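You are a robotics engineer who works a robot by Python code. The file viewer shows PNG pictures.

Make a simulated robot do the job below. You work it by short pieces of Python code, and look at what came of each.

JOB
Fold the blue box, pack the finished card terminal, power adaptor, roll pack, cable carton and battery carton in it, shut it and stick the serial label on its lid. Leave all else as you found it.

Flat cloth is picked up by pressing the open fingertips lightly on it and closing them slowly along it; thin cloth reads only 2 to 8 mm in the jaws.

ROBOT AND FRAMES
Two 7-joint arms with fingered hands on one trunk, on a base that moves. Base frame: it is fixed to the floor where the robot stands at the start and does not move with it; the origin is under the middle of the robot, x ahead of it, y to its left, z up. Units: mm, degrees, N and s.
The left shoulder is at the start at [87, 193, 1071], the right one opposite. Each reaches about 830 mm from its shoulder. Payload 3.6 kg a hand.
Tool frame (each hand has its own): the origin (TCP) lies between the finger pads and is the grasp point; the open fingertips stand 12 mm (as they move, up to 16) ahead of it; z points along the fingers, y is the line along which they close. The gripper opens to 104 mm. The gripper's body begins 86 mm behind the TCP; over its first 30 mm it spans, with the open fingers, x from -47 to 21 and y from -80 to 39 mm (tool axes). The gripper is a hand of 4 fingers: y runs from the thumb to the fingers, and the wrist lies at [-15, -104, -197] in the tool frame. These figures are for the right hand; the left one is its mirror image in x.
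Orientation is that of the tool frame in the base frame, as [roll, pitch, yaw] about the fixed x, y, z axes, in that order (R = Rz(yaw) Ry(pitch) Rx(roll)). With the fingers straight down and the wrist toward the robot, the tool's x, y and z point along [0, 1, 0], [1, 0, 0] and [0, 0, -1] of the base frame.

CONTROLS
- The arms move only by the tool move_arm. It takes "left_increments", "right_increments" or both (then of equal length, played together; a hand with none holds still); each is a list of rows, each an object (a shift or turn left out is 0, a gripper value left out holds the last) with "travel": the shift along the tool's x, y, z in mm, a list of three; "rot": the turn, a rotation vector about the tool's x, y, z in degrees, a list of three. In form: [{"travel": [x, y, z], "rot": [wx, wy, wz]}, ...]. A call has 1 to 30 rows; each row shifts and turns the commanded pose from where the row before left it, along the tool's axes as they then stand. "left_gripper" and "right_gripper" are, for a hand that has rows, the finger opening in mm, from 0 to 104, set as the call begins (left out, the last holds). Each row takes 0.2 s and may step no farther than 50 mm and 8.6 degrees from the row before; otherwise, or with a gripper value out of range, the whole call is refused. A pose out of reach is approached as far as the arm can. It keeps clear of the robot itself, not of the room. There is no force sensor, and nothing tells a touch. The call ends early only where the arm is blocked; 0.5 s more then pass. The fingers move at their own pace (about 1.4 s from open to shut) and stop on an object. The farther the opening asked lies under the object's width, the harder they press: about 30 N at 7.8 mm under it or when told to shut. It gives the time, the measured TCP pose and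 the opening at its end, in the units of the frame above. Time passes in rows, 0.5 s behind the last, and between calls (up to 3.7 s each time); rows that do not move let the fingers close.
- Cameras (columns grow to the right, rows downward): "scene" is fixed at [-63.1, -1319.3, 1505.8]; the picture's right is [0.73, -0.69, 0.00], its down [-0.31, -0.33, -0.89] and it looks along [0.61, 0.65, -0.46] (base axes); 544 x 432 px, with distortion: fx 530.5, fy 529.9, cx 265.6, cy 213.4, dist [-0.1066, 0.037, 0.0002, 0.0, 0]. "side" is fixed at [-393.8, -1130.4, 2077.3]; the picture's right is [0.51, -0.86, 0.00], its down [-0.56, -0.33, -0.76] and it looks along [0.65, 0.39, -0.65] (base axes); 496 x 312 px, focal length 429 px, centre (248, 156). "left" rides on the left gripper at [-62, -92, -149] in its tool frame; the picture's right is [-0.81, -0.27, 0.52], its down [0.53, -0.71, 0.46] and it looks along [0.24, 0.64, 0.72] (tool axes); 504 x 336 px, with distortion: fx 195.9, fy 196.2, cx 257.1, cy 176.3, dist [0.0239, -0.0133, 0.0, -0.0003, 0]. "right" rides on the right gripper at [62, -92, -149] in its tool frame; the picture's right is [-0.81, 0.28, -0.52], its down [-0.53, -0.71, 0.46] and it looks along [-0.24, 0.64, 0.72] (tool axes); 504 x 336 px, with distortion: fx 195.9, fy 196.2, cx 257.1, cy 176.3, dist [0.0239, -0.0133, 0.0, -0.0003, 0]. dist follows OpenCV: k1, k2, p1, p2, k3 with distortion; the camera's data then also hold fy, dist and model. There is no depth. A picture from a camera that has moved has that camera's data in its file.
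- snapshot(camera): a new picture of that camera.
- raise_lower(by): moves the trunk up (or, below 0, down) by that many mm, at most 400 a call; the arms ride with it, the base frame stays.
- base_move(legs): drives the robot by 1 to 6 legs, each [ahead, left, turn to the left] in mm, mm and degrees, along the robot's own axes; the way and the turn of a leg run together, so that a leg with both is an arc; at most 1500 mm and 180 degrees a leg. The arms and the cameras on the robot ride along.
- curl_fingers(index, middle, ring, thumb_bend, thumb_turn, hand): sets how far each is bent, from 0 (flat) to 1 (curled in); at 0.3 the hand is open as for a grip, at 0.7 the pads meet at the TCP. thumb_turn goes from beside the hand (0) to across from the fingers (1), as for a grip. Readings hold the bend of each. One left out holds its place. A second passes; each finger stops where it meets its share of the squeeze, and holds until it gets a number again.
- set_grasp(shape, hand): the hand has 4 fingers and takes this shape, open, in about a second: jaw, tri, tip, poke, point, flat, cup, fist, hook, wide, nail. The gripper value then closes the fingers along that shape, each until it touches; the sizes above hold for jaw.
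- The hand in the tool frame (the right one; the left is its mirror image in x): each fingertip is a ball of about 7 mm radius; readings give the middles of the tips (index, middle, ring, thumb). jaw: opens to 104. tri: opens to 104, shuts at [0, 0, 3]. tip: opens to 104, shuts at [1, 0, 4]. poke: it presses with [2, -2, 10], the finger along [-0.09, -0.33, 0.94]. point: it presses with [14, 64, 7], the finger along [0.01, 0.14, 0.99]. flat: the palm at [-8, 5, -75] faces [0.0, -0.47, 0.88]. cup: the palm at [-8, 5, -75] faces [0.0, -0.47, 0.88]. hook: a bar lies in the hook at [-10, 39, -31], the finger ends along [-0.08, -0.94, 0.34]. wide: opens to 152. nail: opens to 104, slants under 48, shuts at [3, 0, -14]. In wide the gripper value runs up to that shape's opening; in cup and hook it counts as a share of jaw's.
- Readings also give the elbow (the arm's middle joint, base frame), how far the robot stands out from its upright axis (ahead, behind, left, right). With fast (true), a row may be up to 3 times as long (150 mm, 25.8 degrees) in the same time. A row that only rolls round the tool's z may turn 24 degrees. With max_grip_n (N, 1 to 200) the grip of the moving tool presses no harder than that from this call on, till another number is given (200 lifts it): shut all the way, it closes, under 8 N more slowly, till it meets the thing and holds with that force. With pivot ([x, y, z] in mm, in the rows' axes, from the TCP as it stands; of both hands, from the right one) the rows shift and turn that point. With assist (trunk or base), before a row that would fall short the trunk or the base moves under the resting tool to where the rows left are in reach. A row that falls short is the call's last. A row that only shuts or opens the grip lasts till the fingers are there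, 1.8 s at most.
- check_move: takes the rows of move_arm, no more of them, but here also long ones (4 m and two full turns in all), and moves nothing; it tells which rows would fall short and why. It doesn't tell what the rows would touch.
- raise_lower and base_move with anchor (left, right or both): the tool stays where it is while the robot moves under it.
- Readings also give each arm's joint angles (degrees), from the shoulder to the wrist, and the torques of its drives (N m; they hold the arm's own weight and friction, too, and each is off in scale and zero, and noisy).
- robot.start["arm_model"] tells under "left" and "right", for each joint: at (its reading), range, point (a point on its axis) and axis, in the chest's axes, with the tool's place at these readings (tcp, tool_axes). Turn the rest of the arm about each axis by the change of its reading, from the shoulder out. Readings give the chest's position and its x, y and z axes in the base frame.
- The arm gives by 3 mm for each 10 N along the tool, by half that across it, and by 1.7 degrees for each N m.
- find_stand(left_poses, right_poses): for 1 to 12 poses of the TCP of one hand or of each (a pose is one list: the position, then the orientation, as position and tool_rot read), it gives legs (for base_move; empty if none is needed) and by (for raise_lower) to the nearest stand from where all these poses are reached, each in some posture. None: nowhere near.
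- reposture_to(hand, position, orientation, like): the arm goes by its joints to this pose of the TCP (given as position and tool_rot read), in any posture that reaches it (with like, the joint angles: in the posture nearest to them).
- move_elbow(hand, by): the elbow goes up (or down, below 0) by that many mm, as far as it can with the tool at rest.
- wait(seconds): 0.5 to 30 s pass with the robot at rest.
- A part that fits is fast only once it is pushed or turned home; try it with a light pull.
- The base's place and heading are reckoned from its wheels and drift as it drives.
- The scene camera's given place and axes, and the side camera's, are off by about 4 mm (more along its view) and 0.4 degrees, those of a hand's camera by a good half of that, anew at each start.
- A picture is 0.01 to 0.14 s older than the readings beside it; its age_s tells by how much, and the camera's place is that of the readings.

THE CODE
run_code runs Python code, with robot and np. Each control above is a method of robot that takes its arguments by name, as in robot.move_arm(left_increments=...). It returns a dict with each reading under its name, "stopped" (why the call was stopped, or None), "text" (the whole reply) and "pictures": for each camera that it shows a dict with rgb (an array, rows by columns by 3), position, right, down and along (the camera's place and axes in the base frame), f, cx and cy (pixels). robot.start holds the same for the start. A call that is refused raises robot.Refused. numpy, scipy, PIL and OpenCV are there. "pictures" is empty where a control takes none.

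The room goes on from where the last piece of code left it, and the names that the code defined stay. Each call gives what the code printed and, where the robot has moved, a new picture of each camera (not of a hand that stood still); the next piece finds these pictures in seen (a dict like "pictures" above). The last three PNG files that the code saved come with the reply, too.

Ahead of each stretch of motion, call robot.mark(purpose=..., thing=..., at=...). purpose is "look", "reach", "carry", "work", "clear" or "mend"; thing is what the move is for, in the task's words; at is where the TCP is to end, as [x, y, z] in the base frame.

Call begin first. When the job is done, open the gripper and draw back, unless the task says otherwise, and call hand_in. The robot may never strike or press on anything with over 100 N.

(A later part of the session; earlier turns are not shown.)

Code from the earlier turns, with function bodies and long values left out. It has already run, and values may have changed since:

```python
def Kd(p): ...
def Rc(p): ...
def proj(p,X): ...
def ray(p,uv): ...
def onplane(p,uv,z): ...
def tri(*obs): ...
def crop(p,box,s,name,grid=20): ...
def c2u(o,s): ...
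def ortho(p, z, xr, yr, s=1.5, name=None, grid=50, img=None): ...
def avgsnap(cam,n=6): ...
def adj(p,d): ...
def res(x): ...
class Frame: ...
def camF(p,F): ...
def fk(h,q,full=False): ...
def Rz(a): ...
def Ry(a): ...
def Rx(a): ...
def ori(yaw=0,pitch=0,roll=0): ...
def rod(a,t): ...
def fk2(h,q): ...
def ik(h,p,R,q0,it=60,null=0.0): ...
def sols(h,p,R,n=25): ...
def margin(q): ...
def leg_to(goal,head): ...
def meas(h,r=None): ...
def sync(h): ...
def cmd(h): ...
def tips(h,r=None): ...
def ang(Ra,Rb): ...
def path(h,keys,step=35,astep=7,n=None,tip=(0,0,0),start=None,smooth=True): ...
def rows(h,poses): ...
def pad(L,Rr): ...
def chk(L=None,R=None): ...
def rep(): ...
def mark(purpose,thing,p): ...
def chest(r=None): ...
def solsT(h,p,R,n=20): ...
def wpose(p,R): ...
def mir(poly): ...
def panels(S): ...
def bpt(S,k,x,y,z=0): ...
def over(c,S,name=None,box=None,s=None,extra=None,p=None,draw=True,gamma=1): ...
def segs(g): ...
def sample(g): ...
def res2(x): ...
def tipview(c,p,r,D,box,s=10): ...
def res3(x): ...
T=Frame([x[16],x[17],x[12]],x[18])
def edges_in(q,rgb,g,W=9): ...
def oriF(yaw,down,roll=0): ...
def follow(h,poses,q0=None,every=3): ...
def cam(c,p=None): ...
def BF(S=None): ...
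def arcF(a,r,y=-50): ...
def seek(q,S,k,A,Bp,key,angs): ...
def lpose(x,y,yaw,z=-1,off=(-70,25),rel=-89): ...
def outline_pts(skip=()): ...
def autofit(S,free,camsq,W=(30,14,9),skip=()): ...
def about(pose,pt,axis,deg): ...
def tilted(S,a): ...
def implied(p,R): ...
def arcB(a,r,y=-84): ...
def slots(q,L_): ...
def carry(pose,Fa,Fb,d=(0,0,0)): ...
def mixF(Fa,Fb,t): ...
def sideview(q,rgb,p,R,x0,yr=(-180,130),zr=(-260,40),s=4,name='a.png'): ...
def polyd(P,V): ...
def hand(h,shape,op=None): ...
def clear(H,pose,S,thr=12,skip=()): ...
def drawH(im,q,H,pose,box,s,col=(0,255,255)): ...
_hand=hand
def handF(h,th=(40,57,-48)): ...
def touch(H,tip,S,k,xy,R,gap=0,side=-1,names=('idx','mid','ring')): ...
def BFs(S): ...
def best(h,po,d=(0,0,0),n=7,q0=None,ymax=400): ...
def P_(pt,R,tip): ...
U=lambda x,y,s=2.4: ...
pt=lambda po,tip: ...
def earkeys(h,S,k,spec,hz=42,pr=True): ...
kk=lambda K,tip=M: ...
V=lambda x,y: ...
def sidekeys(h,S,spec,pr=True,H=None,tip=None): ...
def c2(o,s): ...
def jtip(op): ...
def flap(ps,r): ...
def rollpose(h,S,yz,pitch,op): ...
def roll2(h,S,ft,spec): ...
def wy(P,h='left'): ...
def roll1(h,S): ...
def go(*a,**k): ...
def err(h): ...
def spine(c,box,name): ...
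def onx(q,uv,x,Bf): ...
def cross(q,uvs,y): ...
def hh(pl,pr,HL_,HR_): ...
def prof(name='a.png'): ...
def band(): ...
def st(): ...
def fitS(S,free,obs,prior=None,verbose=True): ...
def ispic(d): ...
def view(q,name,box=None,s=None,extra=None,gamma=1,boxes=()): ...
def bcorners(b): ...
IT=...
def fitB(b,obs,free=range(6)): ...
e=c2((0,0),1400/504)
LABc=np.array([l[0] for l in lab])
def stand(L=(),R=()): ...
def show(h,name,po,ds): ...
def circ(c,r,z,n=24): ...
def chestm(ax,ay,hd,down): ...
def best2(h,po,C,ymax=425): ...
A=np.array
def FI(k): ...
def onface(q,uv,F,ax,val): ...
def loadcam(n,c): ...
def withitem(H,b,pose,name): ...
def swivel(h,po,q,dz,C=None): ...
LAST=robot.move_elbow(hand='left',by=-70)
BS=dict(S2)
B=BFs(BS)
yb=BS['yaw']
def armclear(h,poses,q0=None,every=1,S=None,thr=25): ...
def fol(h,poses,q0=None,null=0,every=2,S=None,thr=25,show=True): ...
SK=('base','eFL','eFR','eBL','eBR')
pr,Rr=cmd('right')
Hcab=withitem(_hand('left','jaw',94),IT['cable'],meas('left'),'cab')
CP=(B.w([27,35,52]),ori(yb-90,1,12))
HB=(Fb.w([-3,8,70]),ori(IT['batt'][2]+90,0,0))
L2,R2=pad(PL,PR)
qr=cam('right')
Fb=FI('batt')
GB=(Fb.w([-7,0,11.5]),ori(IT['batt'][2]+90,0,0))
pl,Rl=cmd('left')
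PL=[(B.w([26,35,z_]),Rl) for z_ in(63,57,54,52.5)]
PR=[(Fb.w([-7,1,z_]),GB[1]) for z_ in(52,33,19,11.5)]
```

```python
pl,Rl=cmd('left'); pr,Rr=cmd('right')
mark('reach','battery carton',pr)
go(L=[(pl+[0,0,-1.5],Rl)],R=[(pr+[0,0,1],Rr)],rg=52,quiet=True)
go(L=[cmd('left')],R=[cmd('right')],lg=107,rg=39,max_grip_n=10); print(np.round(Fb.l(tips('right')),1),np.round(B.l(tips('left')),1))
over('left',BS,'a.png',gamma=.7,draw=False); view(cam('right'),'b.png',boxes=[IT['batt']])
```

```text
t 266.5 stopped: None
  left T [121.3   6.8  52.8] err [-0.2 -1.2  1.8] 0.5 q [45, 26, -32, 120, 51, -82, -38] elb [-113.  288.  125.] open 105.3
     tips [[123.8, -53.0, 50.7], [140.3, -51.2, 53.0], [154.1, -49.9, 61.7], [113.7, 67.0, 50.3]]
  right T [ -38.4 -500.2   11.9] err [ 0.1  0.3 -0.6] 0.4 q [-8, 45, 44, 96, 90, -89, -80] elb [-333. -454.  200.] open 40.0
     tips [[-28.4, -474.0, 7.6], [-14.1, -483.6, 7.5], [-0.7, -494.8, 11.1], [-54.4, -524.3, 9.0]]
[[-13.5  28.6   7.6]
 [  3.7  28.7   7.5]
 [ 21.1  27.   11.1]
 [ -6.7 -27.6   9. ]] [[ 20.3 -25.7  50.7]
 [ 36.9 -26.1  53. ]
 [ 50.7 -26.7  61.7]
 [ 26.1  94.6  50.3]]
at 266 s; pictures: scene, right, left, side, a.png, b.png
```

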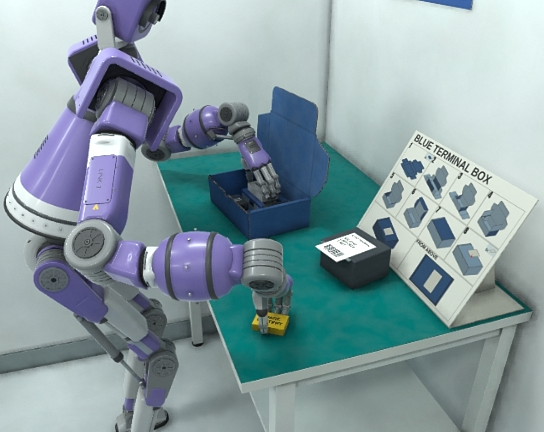

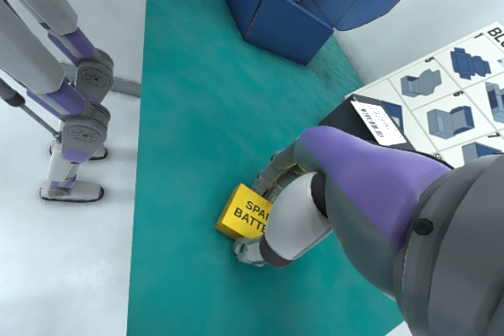

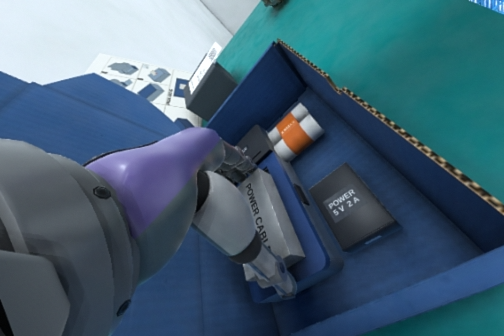

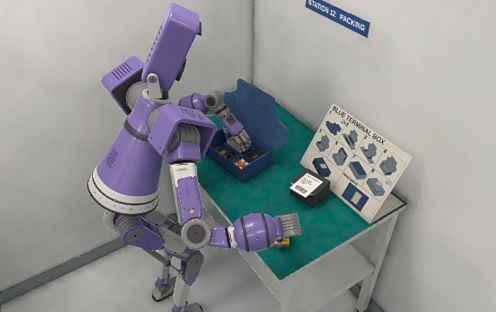

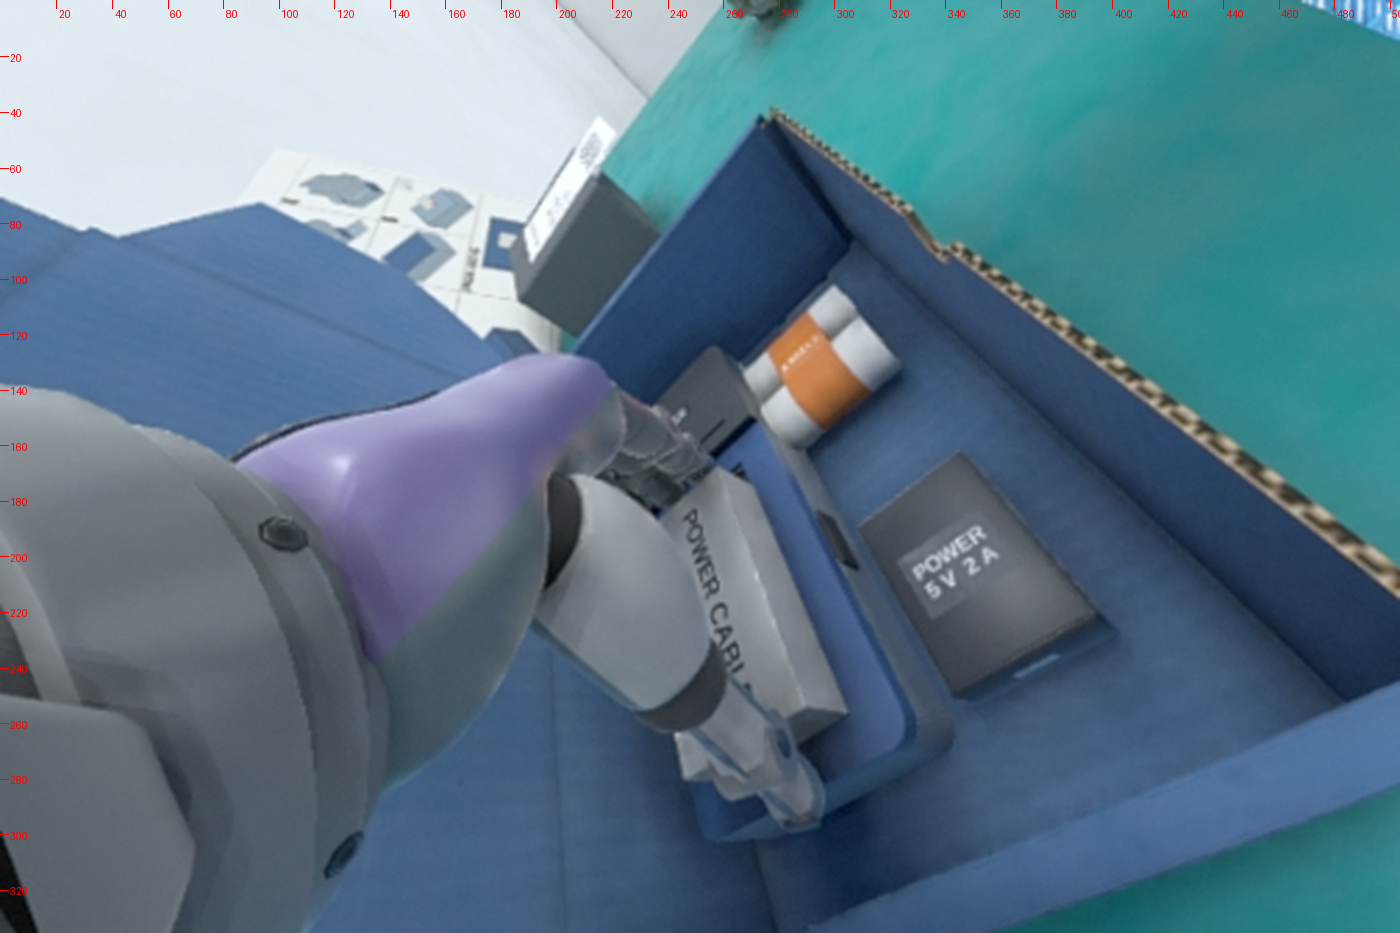

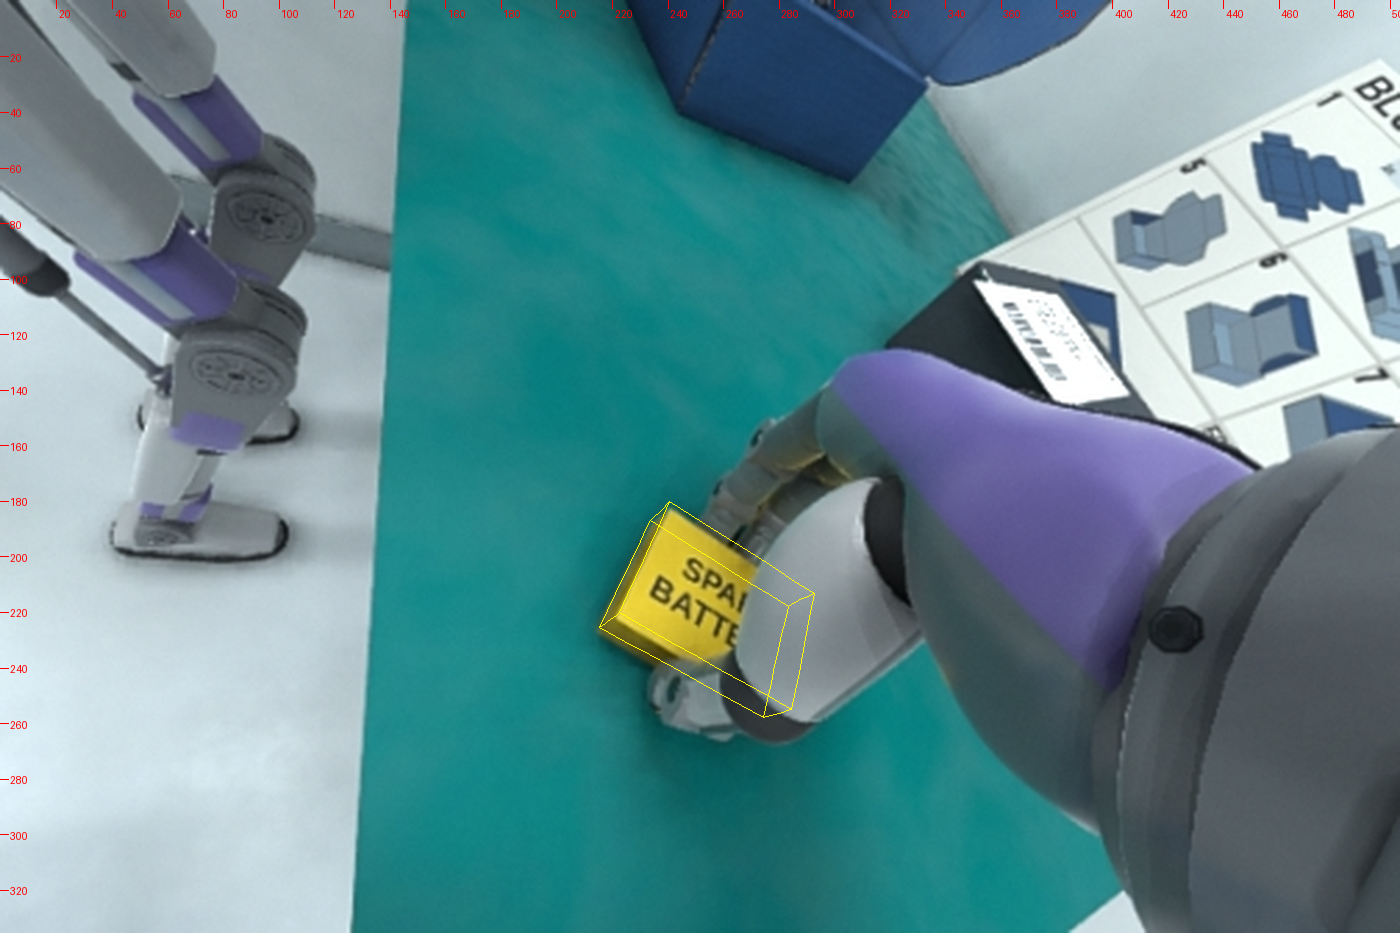

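```python
yb=BS['yaw']; HW={h:_hand(h,'jaw',149) for h in('left','right')}
TI={'right':{'idx':A([6,82,-13.]),'mid':A([-11,82,-13.]),'ring':A([-28,82,-13.]),'th':A([0,-82,-14.])}}; TI['left']={k:v*[-1,1,1] for k,v in TI['right'].items()}
def hs(h,alpha,roll,down=0):
    "distal phalanx heads alpha degrees inward; hand rolled outward by roll"
    s=1 if h=='left' else -1; R=ori(0,0,-s*roll); d=R@A([0,.52,.85]); R=Rz(-np.degrees(np.arctan2(d[1],d[0])))@R; return Rz(yb-s*alpha)@Ry(down)@R
def at(h,tip,pb,R): return (B.w(pb)-R@TI[h][tip],R)
for axb in(-490,-450):
  a0=B.w([axb,-10,0]); C=chestm(a0[0],a0[1],yb,0); print('axis',np.round(a0))
  for roll in(55,80):
    for h,s in(('left',1),('right',-1)):
        R=hs(h,38,roll)
        print(roll,h,np.round(R@A([0,.52,.85]),2),[best2(h,at(h,'idx',pb,R),C) for pb in([115,s*180,195],[-25,s*130,130])])
  print('support',best2('left',at('left','idx',[95,80,205],hs('left',30,55)),C))
  for yw,pit in((20,15),(35,15),(20,30)):
    print('tuck',yw,pit,[best2('right',at('right','idx',pb,ori(yb+yw,pit)),C) for pb in([125,-40,310],[50,-40,255])])
  print('tuck in',[best2('right',at('right','ring',pb,hs('right',30,55)),C) for pb in([-80,-30,200],[-80,-30,92])])
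  print('lid press',[best2('left',at('left','idx',pb,ori(yb-35,10,-10)),C) for pb in([10,50,195],[-55,50,88])])
  print('label',best2('right',(A([138,-403,75.]),ori(12,65)),C),best2('right',(B.w([-45,-18,98]),ori(yb,65)),C))
```

```text
axis [-384. -105.    0.]
55 left [ 0.8 -0.4 -0.5] [(44, [47, 57, -56, 100, 52, -19, 78], [-306, 352, 339]), (24, [5, 51, -31, 120, 16, -24, 93], [-421, 319, 270])]
55 right [ 0.6  0.6 -0.5] [(43, [44, 54, -51, 101, 48, -23, 80], [-189, -514, 321]), (24, [6, 47, -32, 120, 14, -27, 92], [-308, -510, 256])]
80 left [ 0.8 -0.5 -0.1] [(52, [36, 52, -51, 92, 48, 7, 90], [-320, 330, 297]), (37, [-3, 39, -25, 107, 4, 5, 107], [-452, 267, 228])]
80 right [ 0.7  0.7 -0.1] [(51, [33, 48, -46, 93, 45, 3, 89], [-213, -495, 280]), (36, [9, 48, -46, 108, 86, 16, 33], [-301, -507, 254])]
support (32, [30, 32, -35, 112, 17, -48, 91], [-301, 253, 231])
tuck 20 15 [(37, [72, 37, -61, 107, 37, -67, 44], [-87, -429, 368]), (22, [59, 42, -61, 122, 25, -70, 51], [-127, -456, 326])]
tuck 35 15 [(44, [76, 43, -65, 100, 57, -52, 21], [-92, -454, 391]), (28, [64, 50, -64, 116, 43, -51, 33], [-133, -488, 358])]
tuck 20 30 [(33, [55, 36, -52, 111, 15, -54, 46], [-126, -433, 306]), (22, [40, 40, -51, 122, 1, -55, 51], [-182, -456, 268])]
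tuck in [(4, [14, 25, -48, 140, -13, -69, 102], [-292, -399, 189]), (21, [2, 22, -44, 123, -22, -45, 103], [-356, -397, 183])]
lid press [(28, [59, 57, -67, 116, 54, -41, 30], [-281, 354, 362]), (29, [38, 57, -66, 115, 31, -31, 37], [-330, 346, 315])]
label (67, [8, 44, -28, 70, 49, 47, -2], [-301, -496, 244]) (41, [23, 18, -68, 87, -90, -68, 111], [-259, -353, 184])
axis [-344. -100.    0.]
55 left [ 0.8 -0.4 -0.5] [(36, [35, 61, -46, 108, 44, -21, 84], [-302, 364, 333]), (19, [-4, 53, -28, 125, 6, -23, 100], [-413, 329, 281])]
55 right [ 0.6  0.6 -0.5] [(34, [34, 57, -44, 110, 40, -25, 85], [-181, -524, 316]), (18, [-2, 50, -30, 126, 5, -26, 99], [-297, -518, 266])]
80 left [ 0.8 -0.5 -0.1] [(44, [22, 52, -38, 100, 38, 4, 95], [-324, 334, 283]), (32, [-4, 49, -36, 112, 71, 15, 45], [-416, 312, 263])]
80 right [ 0.7  0.7 -0.1] [(43, [21, 48, -36, 101, 35, 0, 94], [-214, -499, 267]), (32, [-4, 45, -36, 112, 77, 13, 35], [-310, -501, 249])]
support (24, [24, 34, -34, 120, 13, -50, 95], [-292, 266, 227])
tuck 20 15 [(27, [70, 40, -61, 117, 35, -71, 49], [-59, -440, 363]), (13, [56, 44, -61, 131, 21, -74, 55], [-100, -463, 321])]
tuck 35 15 [(34, [74, 47, -64, 110, 53, -54, 28], [-68, -469, 388]), (19, [61, 53, -63, 125, 38, -53, 38], [-109, -499, 358])]
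tuck 20 30 [(24, [52, 39, -52, 120, 12, -59, 49], [-102, -444, 301]), (14, [36, 43, -53, 130, -3, -59, 54], [-161, -465, 266])]
tuck in [None, (17, [-4, 24, -46, 127, -29, -45, 107], [-344, -405, 191])]
lid press [(19, [55, 62, -67, 125, 47, -41, 37], [-265, 370, 366]), (22, [32, 60, -65, 122, 22, -32, 44], [-315, 358, 319])]
label (65, [-1, 45, -23, 77, 49, 48, -4], [-295, -502, 250]) (43, [19, 20, -71, 92, -92, -72, 109], [-239, -360, 182])
at 266 s; pictures: none, as the robot has not moved
```

```python
go(R=[cmd('right')],rg=37,max_grip_n=10,quiet=True)
mark('carry','battery carton',B.w([29,-68,52]))
LAST=robot.raise_lower(by=85); print(LAST['stopped']); sync('left'); sync('right'); rep(); print(chest())
over('left',BS,'a.png',gamma=.7,draw=False); view(cam('right'),'b.png')
```

```text
None
t 268.8 stopped: None
  left T [121.1   7.2 134.1] err [0. 0. 0.] 0.0 q [43, 32, -44, 108, 59, -70, -37] elb [-117.  312.  261.] open 105.1
     tips [[123.7, -52.5, 132.0], [140.2, -50.7, 134.2], [154.0, -49.4, 143.0], [113.4, 67.5, 131.6]]
  right T [ -37.1 -501.1   97. ] err [0. 0. 0.] 0.0 q [-10, 46, 36, 90, 86, -90, -78] elb [-337. -456.  280.] open 38.3
     tips [[-27.0, -475.7, 93.7], [-13.1, -484.3, 92.5], [-0.8, -494.5, 96.2], [-52.6, -524.6, 94.0]]
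(array([-304.6,  -24.7,  482.7]), array([[ 1. ,  0. ,  0.2],
       [-0. ,  1. , -0. ],
       [-0.2,  0. ,  1. ]]))
at 269 s; pictures: scene, right, left, side, a.png, b.png
```

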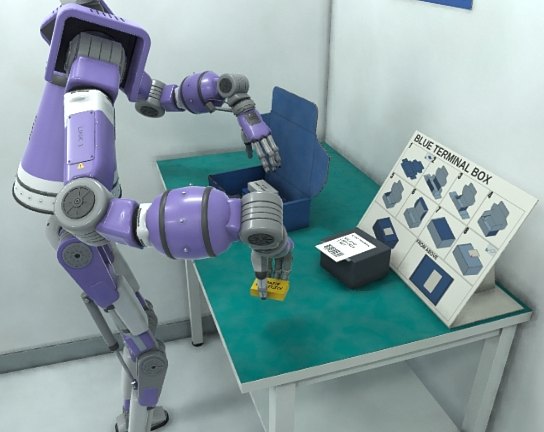

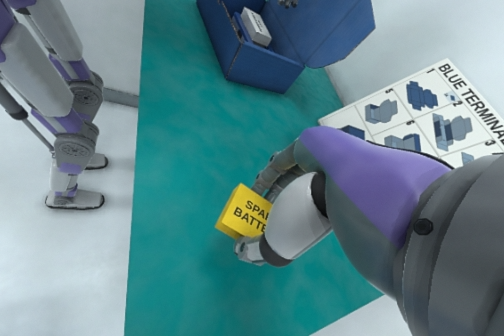

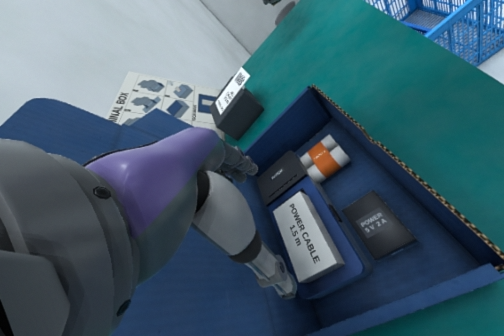

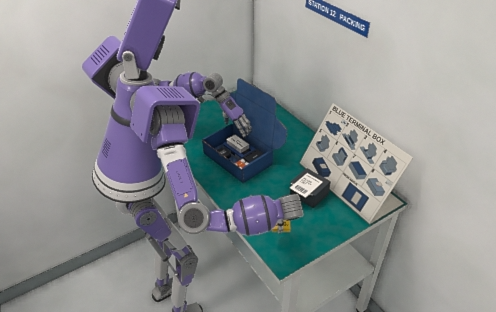

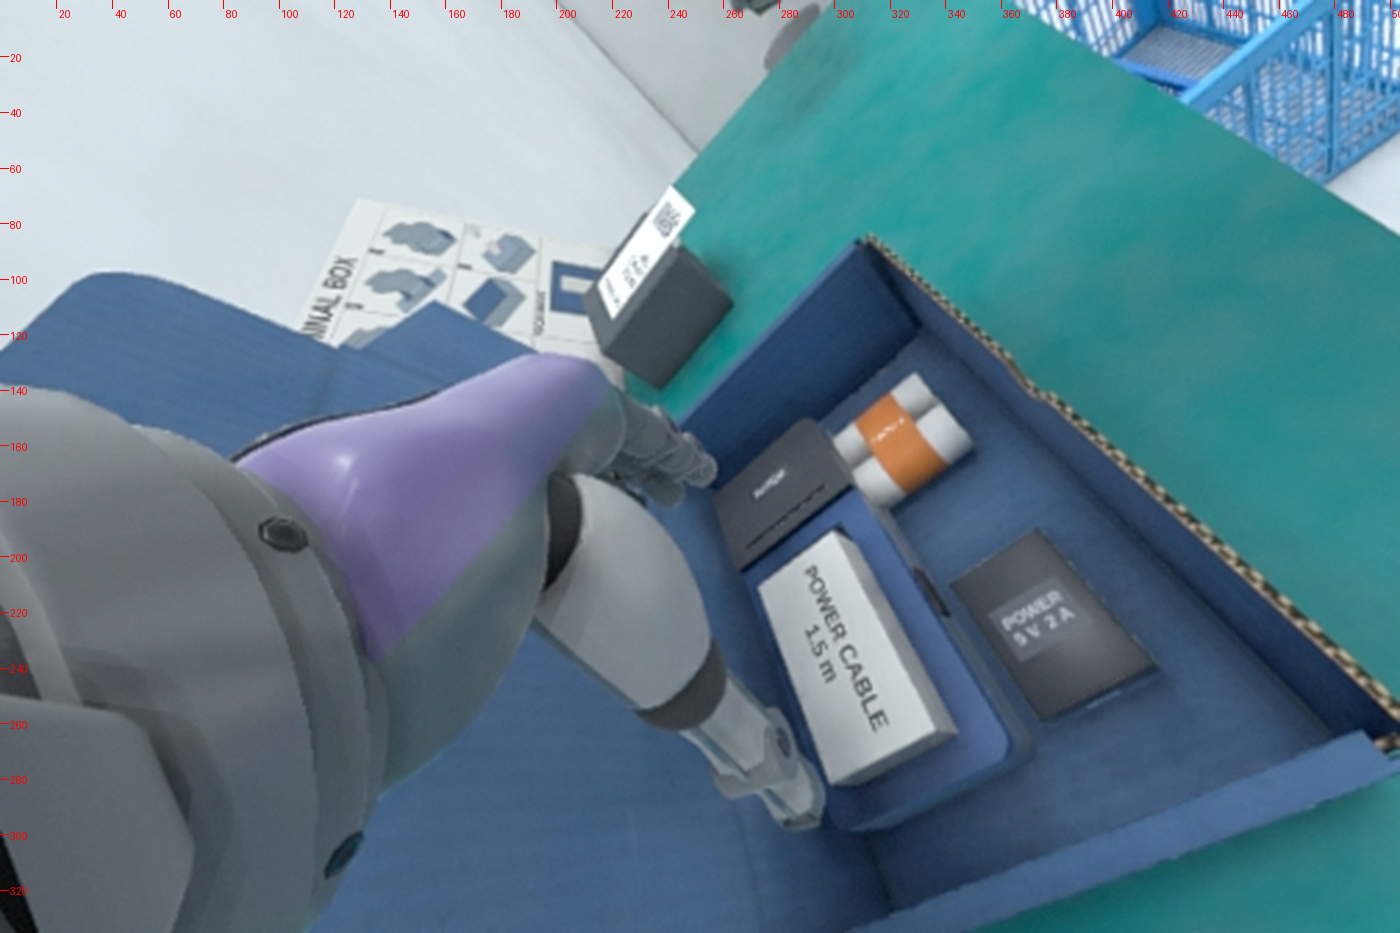

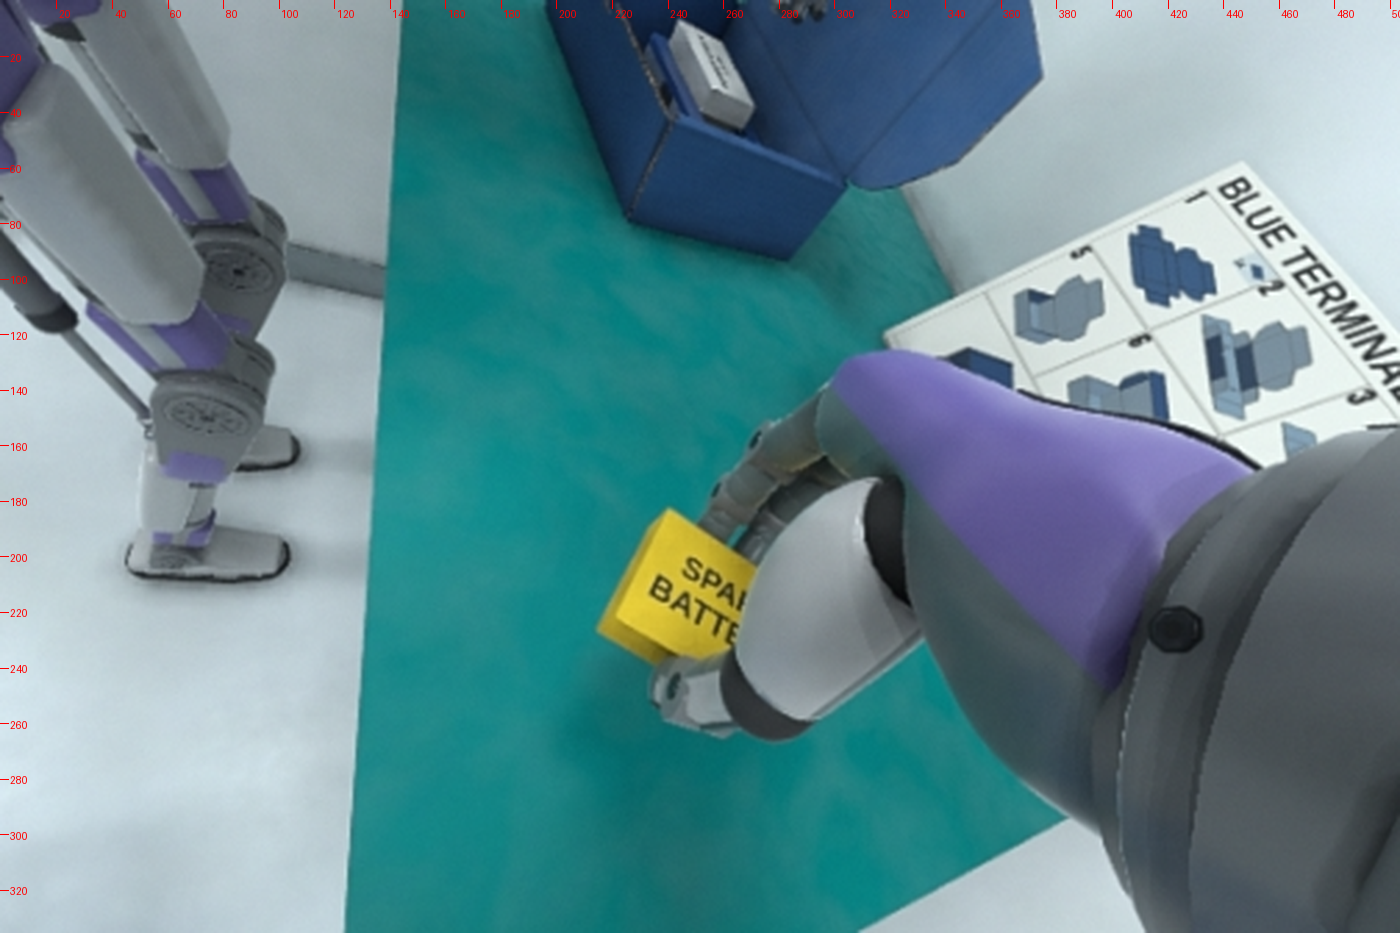

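```python
ql=cam('left'); print('basket',np.round(onplane(ql,e(1328,180),-823.6)[0]))
a0=B.w([-528,-10,0]); g=T.w(a0)[:2]; leg=leg_to(g,-23.79+yb); print(np.round(a0),leg)
LAST=robot.base_move(legs=[leg]); print(LAST['stopped'],LAST['robot x, y, heading'],LAST['stands out']); sync('left'); sync('right'); rep(); print(chest())
ql=cam('left'); qr=cam('right'); over('left',BS,'a.png',gamma=.7); over('right',BS,'b.png',gamma=.8,extra=list(zip(LABc,np.roll(LABc,1,0))))
```

```text
basket [-547. -689. -824.]
[-422. -110.    0.] [-127.7802012035428, -77.58915503203137, 7.810000000000002]
None [324.5, -217.2, -16.0] [465.0, 260.0, 414.0, 630.0]
t 270.7 stopped: None
  left T [ -7.  -21.9 137.1] err [0. 0. 0.] 0.0 q [43, 32, -44, 108, 59, -70, -37] elb [-286.  247.  261.] open 105.1
     tips [[3.8, -80.7, 134.9], [19.9, -76.7, 137.2], [33.4, -73.6, 145.9], [-22.8, 36.8, 134.7]]
  right T [ -94.6 -549.6   96.7] err [0. 0. 0.] 0.0 q [-10, 46, 36, 90, 86, -90, -78] elb [-398. -545.  280.] open 38.8
     tips [[-88.1, -523.1, 93.3], [-73.7, -531.3, 92.6], [-57.9, -538.6, 95.9], [-108.5, -574.2, 93.1]]
(array([-425.7, -113.4,  483.1]), array([[ 1. , -0.1,  0.2],
       [ 0.1,  1. ,  0. ],
       [-0.2, -0. ,  1. ]]))
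at 271 s; pictures: scene, right, left, side, a.png, b.png
```

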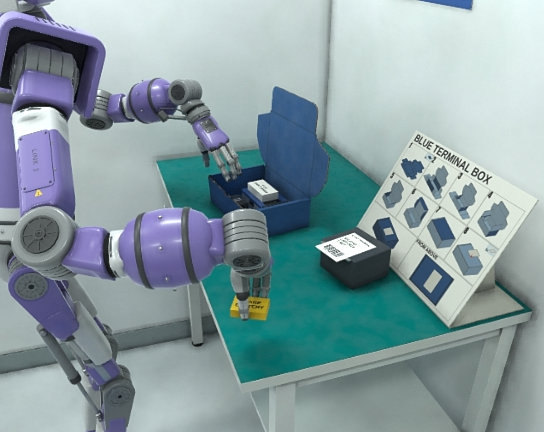

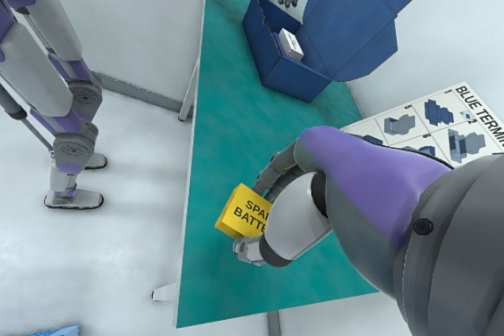

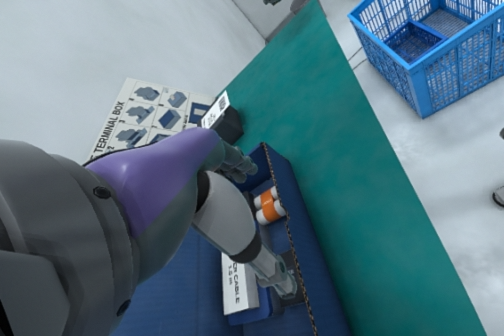

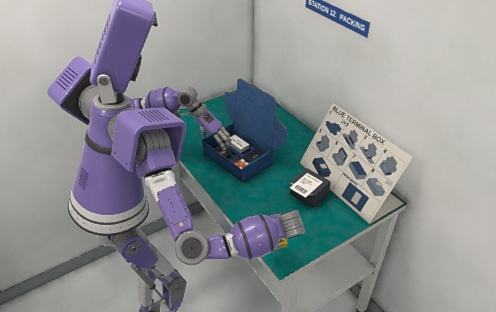

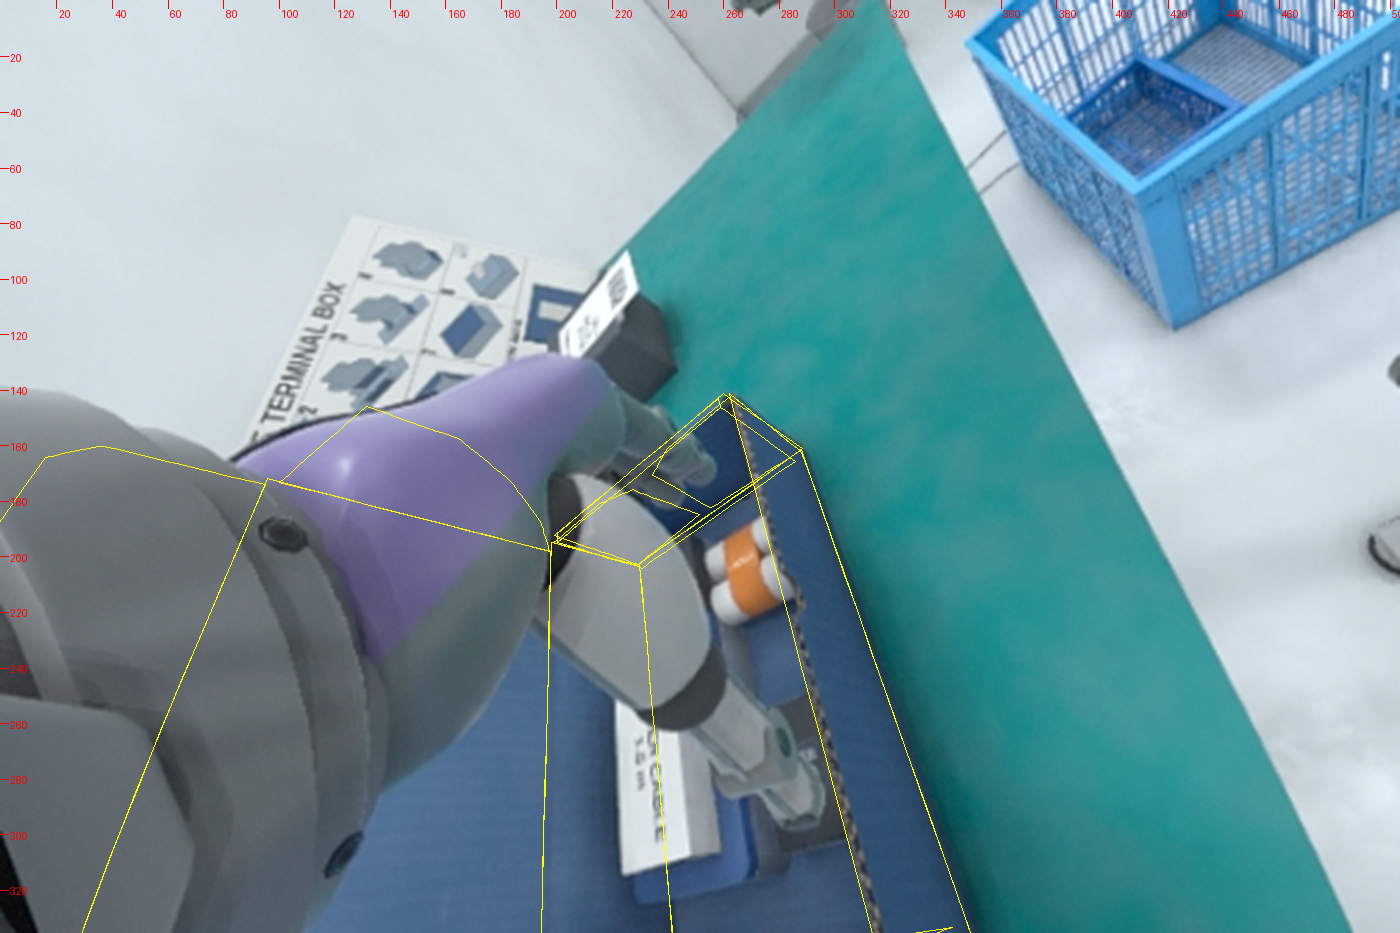

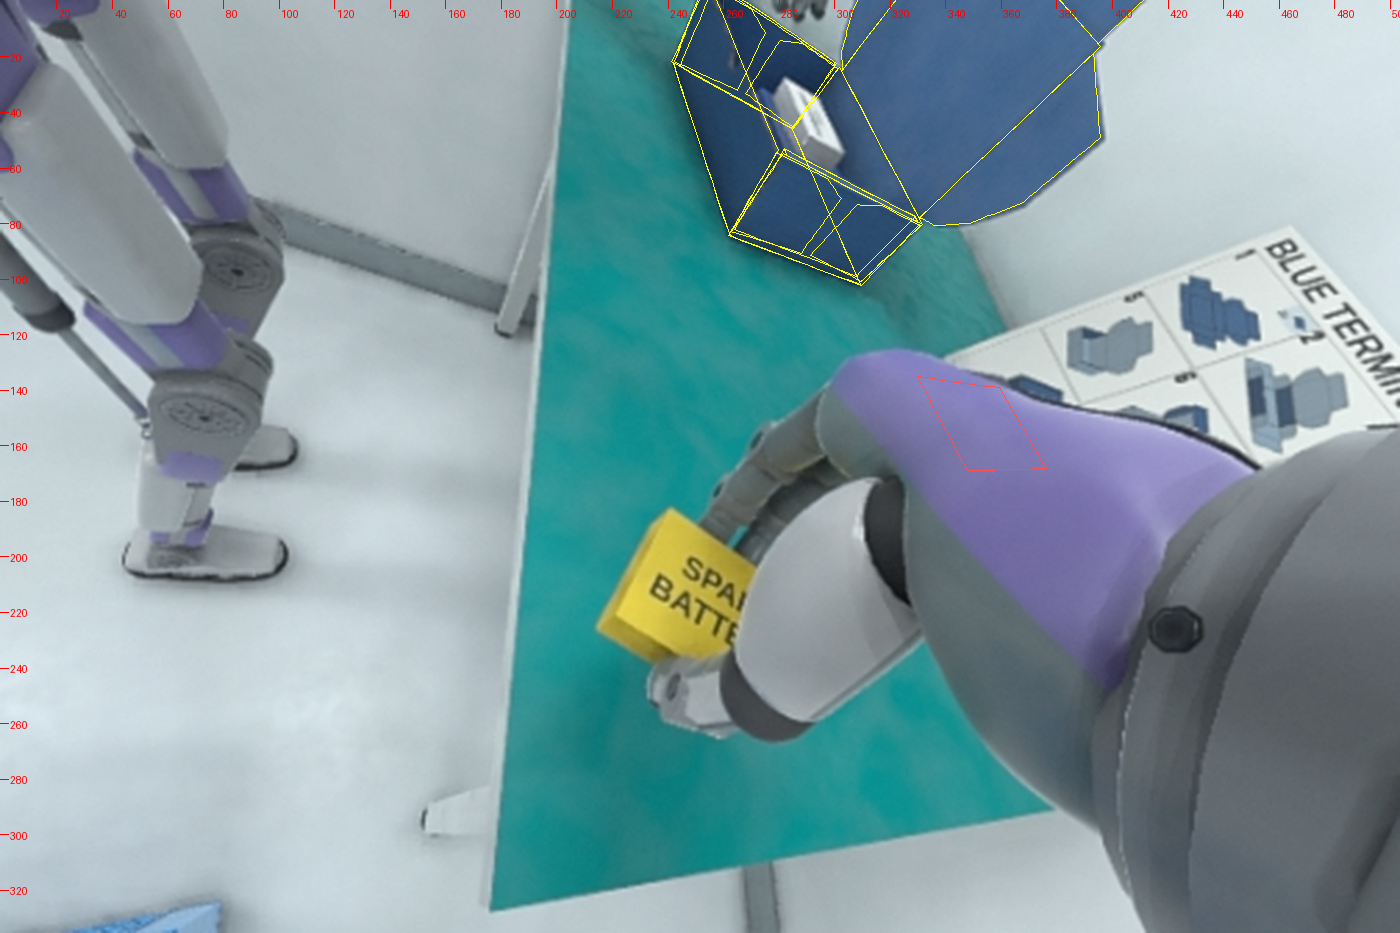

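```python
pl,Rl=cmd('left'); pr,Rr=cmd('right')
Hbat=withitem(_hand('right','jaw',40),[*(meas('right')[0]+Rr@A([-7,0,0]))[:2],np.degrees(np.arctan2(Rr[1,0],Rr[0,0])),65,45,16,meas('right')[0][2]-13.9],meas('right'),'bat')
BP=(B.w([29,-68,51.5]),ori(yb+90,0,0))
PR=path('right',[(A([-50,-470,112]),ori(68,0,-4)),(B.w([-10,-210,124]),ori(yb+84,0,-6)),(B.w([24,-82,116]),ori(yb+89,0,-2)),(B.w([29,-68,72]),BP[1])],step=40,astep=7)
RS=hs('left',30,55); WL=at('left','idx',[62,92,205],RS); print(np.round(RS,2),np.round(B.l(WL[0])))
PL=path('left',[(B.w([-85,70,160]),ori(-35,5,-12)),WL],step=40,astep=7.2)
print(len(PL),len(PR)); L2,R2=pad(PL,PR)
for i,(a_,b_) in enumerate(zip(L2,R2)): print(i,clear(HW['left'],a_,BS,18,skip=SK),clear(Hbat,b_,BS,18,skip=SK),hh(a_,b_,HW['left'],Hbat))
q=fol('left',PL,null=.005,every=3); q=fol('right',PR+[BP],null=.005,every=4); chk(L=PL,R=PR)
```

```text
[[-0.3  0.9  0.4]
 [ 0.5  0.5 -0.7]
 [-0.8  0.  -0.6]] [-10.  53. 193.]
19 16
0 [] [] idx-idx 377
1 [] [] idx-idx 358
2 [] [] idx-idx 341
3 [] [] idx-idx 324
4 [] [] idx-idx 306
5 [] [] idx-idx 288
6 [] [] idx-idx 269
7 [] [] idx-idx 249
8 [] [] idx-idx 230
9 [] [] idx-idx 210
10 [] [] idx-idx 189
11 [] [] idx-mid 161
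12 [] [] idx-mid 129
13 [] [] idx-mid 104
14 [] [] idx-mid 94
15 [] ['thumb-pR 16@29,-247', 'thumb-IR 15@29,-215'] idx-mid 105
16 [] ['thumb-pR 16@29,-247', 'thumb-IR 15@29,-215'] idx-mid 111
17 [] ['thumb-pR 16@29,-247', 'thumb-IR 15@29,-215'] idx-mid 116
18 [] ['thumb-pR 16@29,-247', 'thumb-IR 15@29,-215'] idx-mid 120
    0 [ -6. -12. 140.] [42, 33, -42, 109, 59, -70, -32] [-290.  252.  259.] [] 
    3 [ -2.  15. 150.] [39, 35, -35, 108, 60, -69, -18] [-304.  262.  259.] [] 
    6 [  6.  28. 159.] [37, 34, -30, 108, 59, -70, -2] [-311.  261.  254.] [] 
    9 [ 17.  28. 168.] [31, 33, -24, 110, 55, -64, 12] [-332.  254.  239.] [] 
    12 [ 35.  27. 177.] [25, 29, -18, 111, 48, -60, 27] [-350.  233.  219.] [] 
    15 [ 57.  25. 185.] [21, 21, -14, 112, 37, -57, 42] [-360.  195.  197.] [] 
    18 [ 83.  21. 193.] [19, 10, -10, 111, 23, -57, 57] [-359.  138.  180.] [] 
  max |elbow y| 263 end [19, 10, -10, 111, 23, -57, 57] [-359.  138.  180.]
    0 [ -79. -519.  104.] [-9, 46, 33, 94, 84, -88, -75] [-391. -540.  277.] [] 
    4 [   2. -404.  117.] [13, 46, 8, 97, 79, -84, -66] [-312. -522.  267.] [] 
    8 [  95. -295.  123.] [42, 35, -15, 79, 72, -87, -71] [-197. -449.  273.] [] 
    12 [ 129. -157.  122.] [57, 18, -27, 61, 66, -85, -72] [-134. -352.  293.] [] 
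    16 [138. -94.  52.] [72, 0, -30, 13, 67, -73, -95] [ -98. -249.  355.] ['arm-dR 13@331,-177'] ERR 0.002
  max |elbow y| 540 end [72, 0, -30, 13, 67, -73, -95] [ -98. -249.  355.]
check: every row is in reach
at 271 s; pictures: scene, side
```

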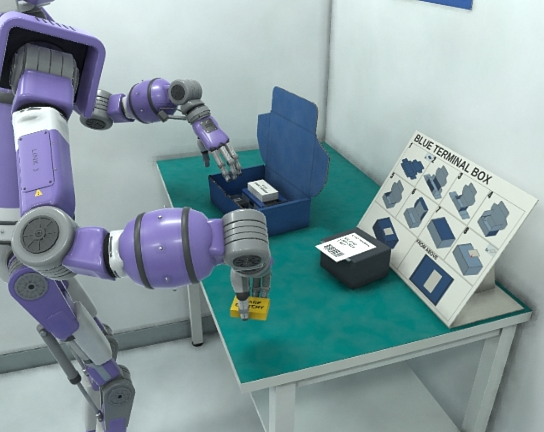

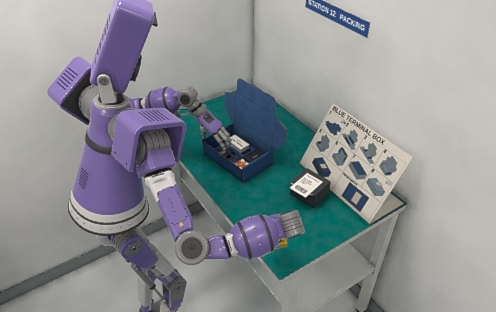

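```python
BP=(B.w([30,-61,51.5]),ori(yb,0,0))
PR=path('right',[(A([-50,-470,112]),ori(52,2,0)),(B.w([-15,-210,126]),ori(yb+16,3,0)),(B.w([22,-76,118]),ori(yb+2,1,0)),(B.w([30,-61,72]),BP[1])],step=38,astep=7)
WL=at('left','idx',[55,135,208],RS)
PL=path('left',[(B.w([-85,95,162]),ori(-35,5,-12)),WL],step=40,astep=7.2)
print(len(PL),len(PR)); L2,R2=pad(PL,PR+[BP])
for i,(a_,b_) in enumerate(zip(L2,R2)): print(i,clear(HW['left'],a_,BS,18,skip=SK),clear(Hbat,b_,BS,15,skip=SK),hh(a_,b_,HW['left'],Hbat))
q=fol('left',PL,null=.005,every=6); q=fol('right',PR+[BP],null=.005,every=4); chk(L=PL,R=PR+[BP])
```

```text
19 16
0 [] [] idx-idx 382
1 [] [] idx-idx 368
2 [] [] idx-idx 356
3 [] [] idx-idx 343
4 [] [] idx-idx 331
5 [] [] idx-idx 317
6 [] [] idx-idx 303
7 [] [] idx-idx 287
8 [] [] idx-idx 272
9 [] [] idx-idx 255
10 [] [] idx-idx 235
11 [] [] idx-idx 207
12 [] [] idx-cam 174
13 [] [] thumb-cam 142
14 [] [] thumb-cam 114
15 [] ['idx-lid 11@187,-53', 'mid-lid 11@187,-72', 'ring-lid 11@187,-90'] thumb-cam 83
16 [] ['idx-B 10@167,-54', 'mid-B 10@167,-72', 'ring-B 10@167,-90', 'idx-lid 10@167,-54', 'mid-lid 10@167,-72', 'ring-lid 10@167,-90'] thumb-cam 66
17 [] ['idx-B 10@167,-54', 'mid-B 10@167,-72', 'ring-B 10@167,-90', 'idx-lid 10@167,-54', 'mid-lid 10@167,-72', 'ring-lid 10@167,-90'] thumb-cam 55
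18 [] ['idx-B 10@167,-54', 'mid-B 10@167,-72', 'ring-B 10@167,-90', 'idx-lid 10@167,-54', 'mid-lid 10@167,-72', 'ring-lid 10@167,-90'] thumb-cam 43
    0 [ -7.  -8. 141.] [42, 33, -41, 109, 60, -70, -33] [-292.  255.  261.] [] 
    6 [  3.  52. 161.] [36, 38, -28, 108, 62, -69, -4] [-320.  276.  262.] [] 
    12 [ 27.  60. 179.] [24, 34, -16, 111, 54, -58, 25] [-363.  257.  230.] [] 
    18 [ 70.  63. 196.] [18, 17, -7, 113, 31, -56, 56] [-374.  174.  186.] [] 
  max |elbow y| 276 end [18, 17, -7, 113, 31, -56, 56] [-374.  174.  186.]
    0 [ -78. -519.  104.] [-9, 44, 34, 95, 83, -86, -70] [-396. -536.  272.] [] 
    4 [   2. -403.  118.] [4, 40, 16, 108, 65, -76, -36] [-350. -505.  243.] [] 
    8 [  93. -291.  125.] [25, 28, -4, 103, 39, -75, -10] [-262. -433.  221.] [] 
    12 [ 126. -149.  123.] [36, 9, -19, 95, 9, -79, 13] [-216. -319.  214.] [] 
    16 [138. -87.  52.] [39, -1, -25, 75, -4, -68, 26] [-210. -264.  219.] [] 
  max |elbow y| 536 end [39, -1, -25, 75, -4, -68, 26] [-210. -264.  219.]
check: every row is in reach
at 271 s; pictures: scene, side
```

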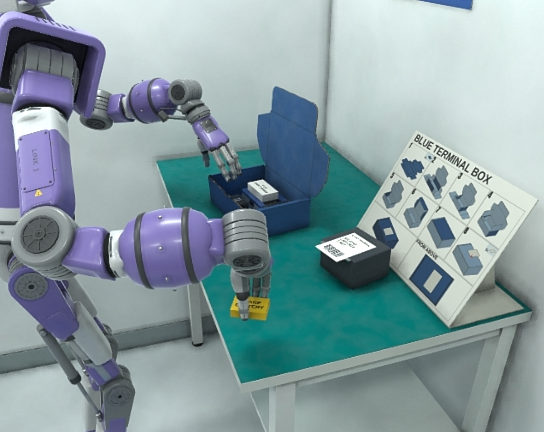

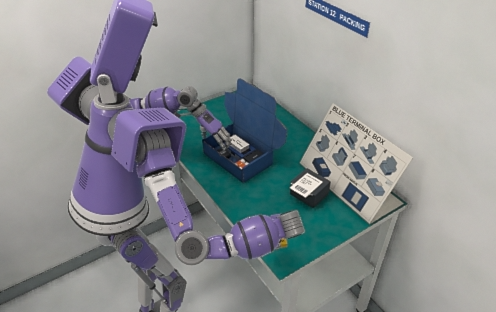

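```python
mark('carry','battery carton',BP[0])
go(L=PL,R=PR,lg=149)
print(np.round(B.l(meas('right')[0]),1),LAST['left_fingertips'])
ql=cam('left'); qr=cam('right'); over('left',BS,'a.png',gamma=.7); over('right',BS,'b.png',gamma=.7)
```

```text
t 275.0 stopped: None
  left T [ 70.3  63.7 195.8] err [0.  1.1 0.1] 0.4 q [18, 16, -6, 113, 32, -56, 55] elb [-373.  170.  188.] open 149.0
     tips [[136.3, 111.0, 208.0], [132.1, 119.1, 193.8], [126.5, 129.2, 182.1], [-6.0, 32.2, 203.3]]
  right T [140.2 -84.1  75.1] err [2.1 2.6 3.1] 0.3 q [45, 8, -38, 78, 5, -72, 37] elb [-182. -301.  239.] open 38.1
     tips [[166.3, -74.7, 70.8], [168.0, -90.8, 70.7], [169.8, -108.6, 74.4], [112.9, -88.3, 71.9]]
[ 32.5 -58.7  75.1] [[-6.1, 80.9, -12.7], [10.7, 81.4, -12.1], [26.9, 81.8, -15.0], [0.5, -81.7, -14.0]]
at 275 s; pictures: scene, right, left, side, a.png, b.png
```

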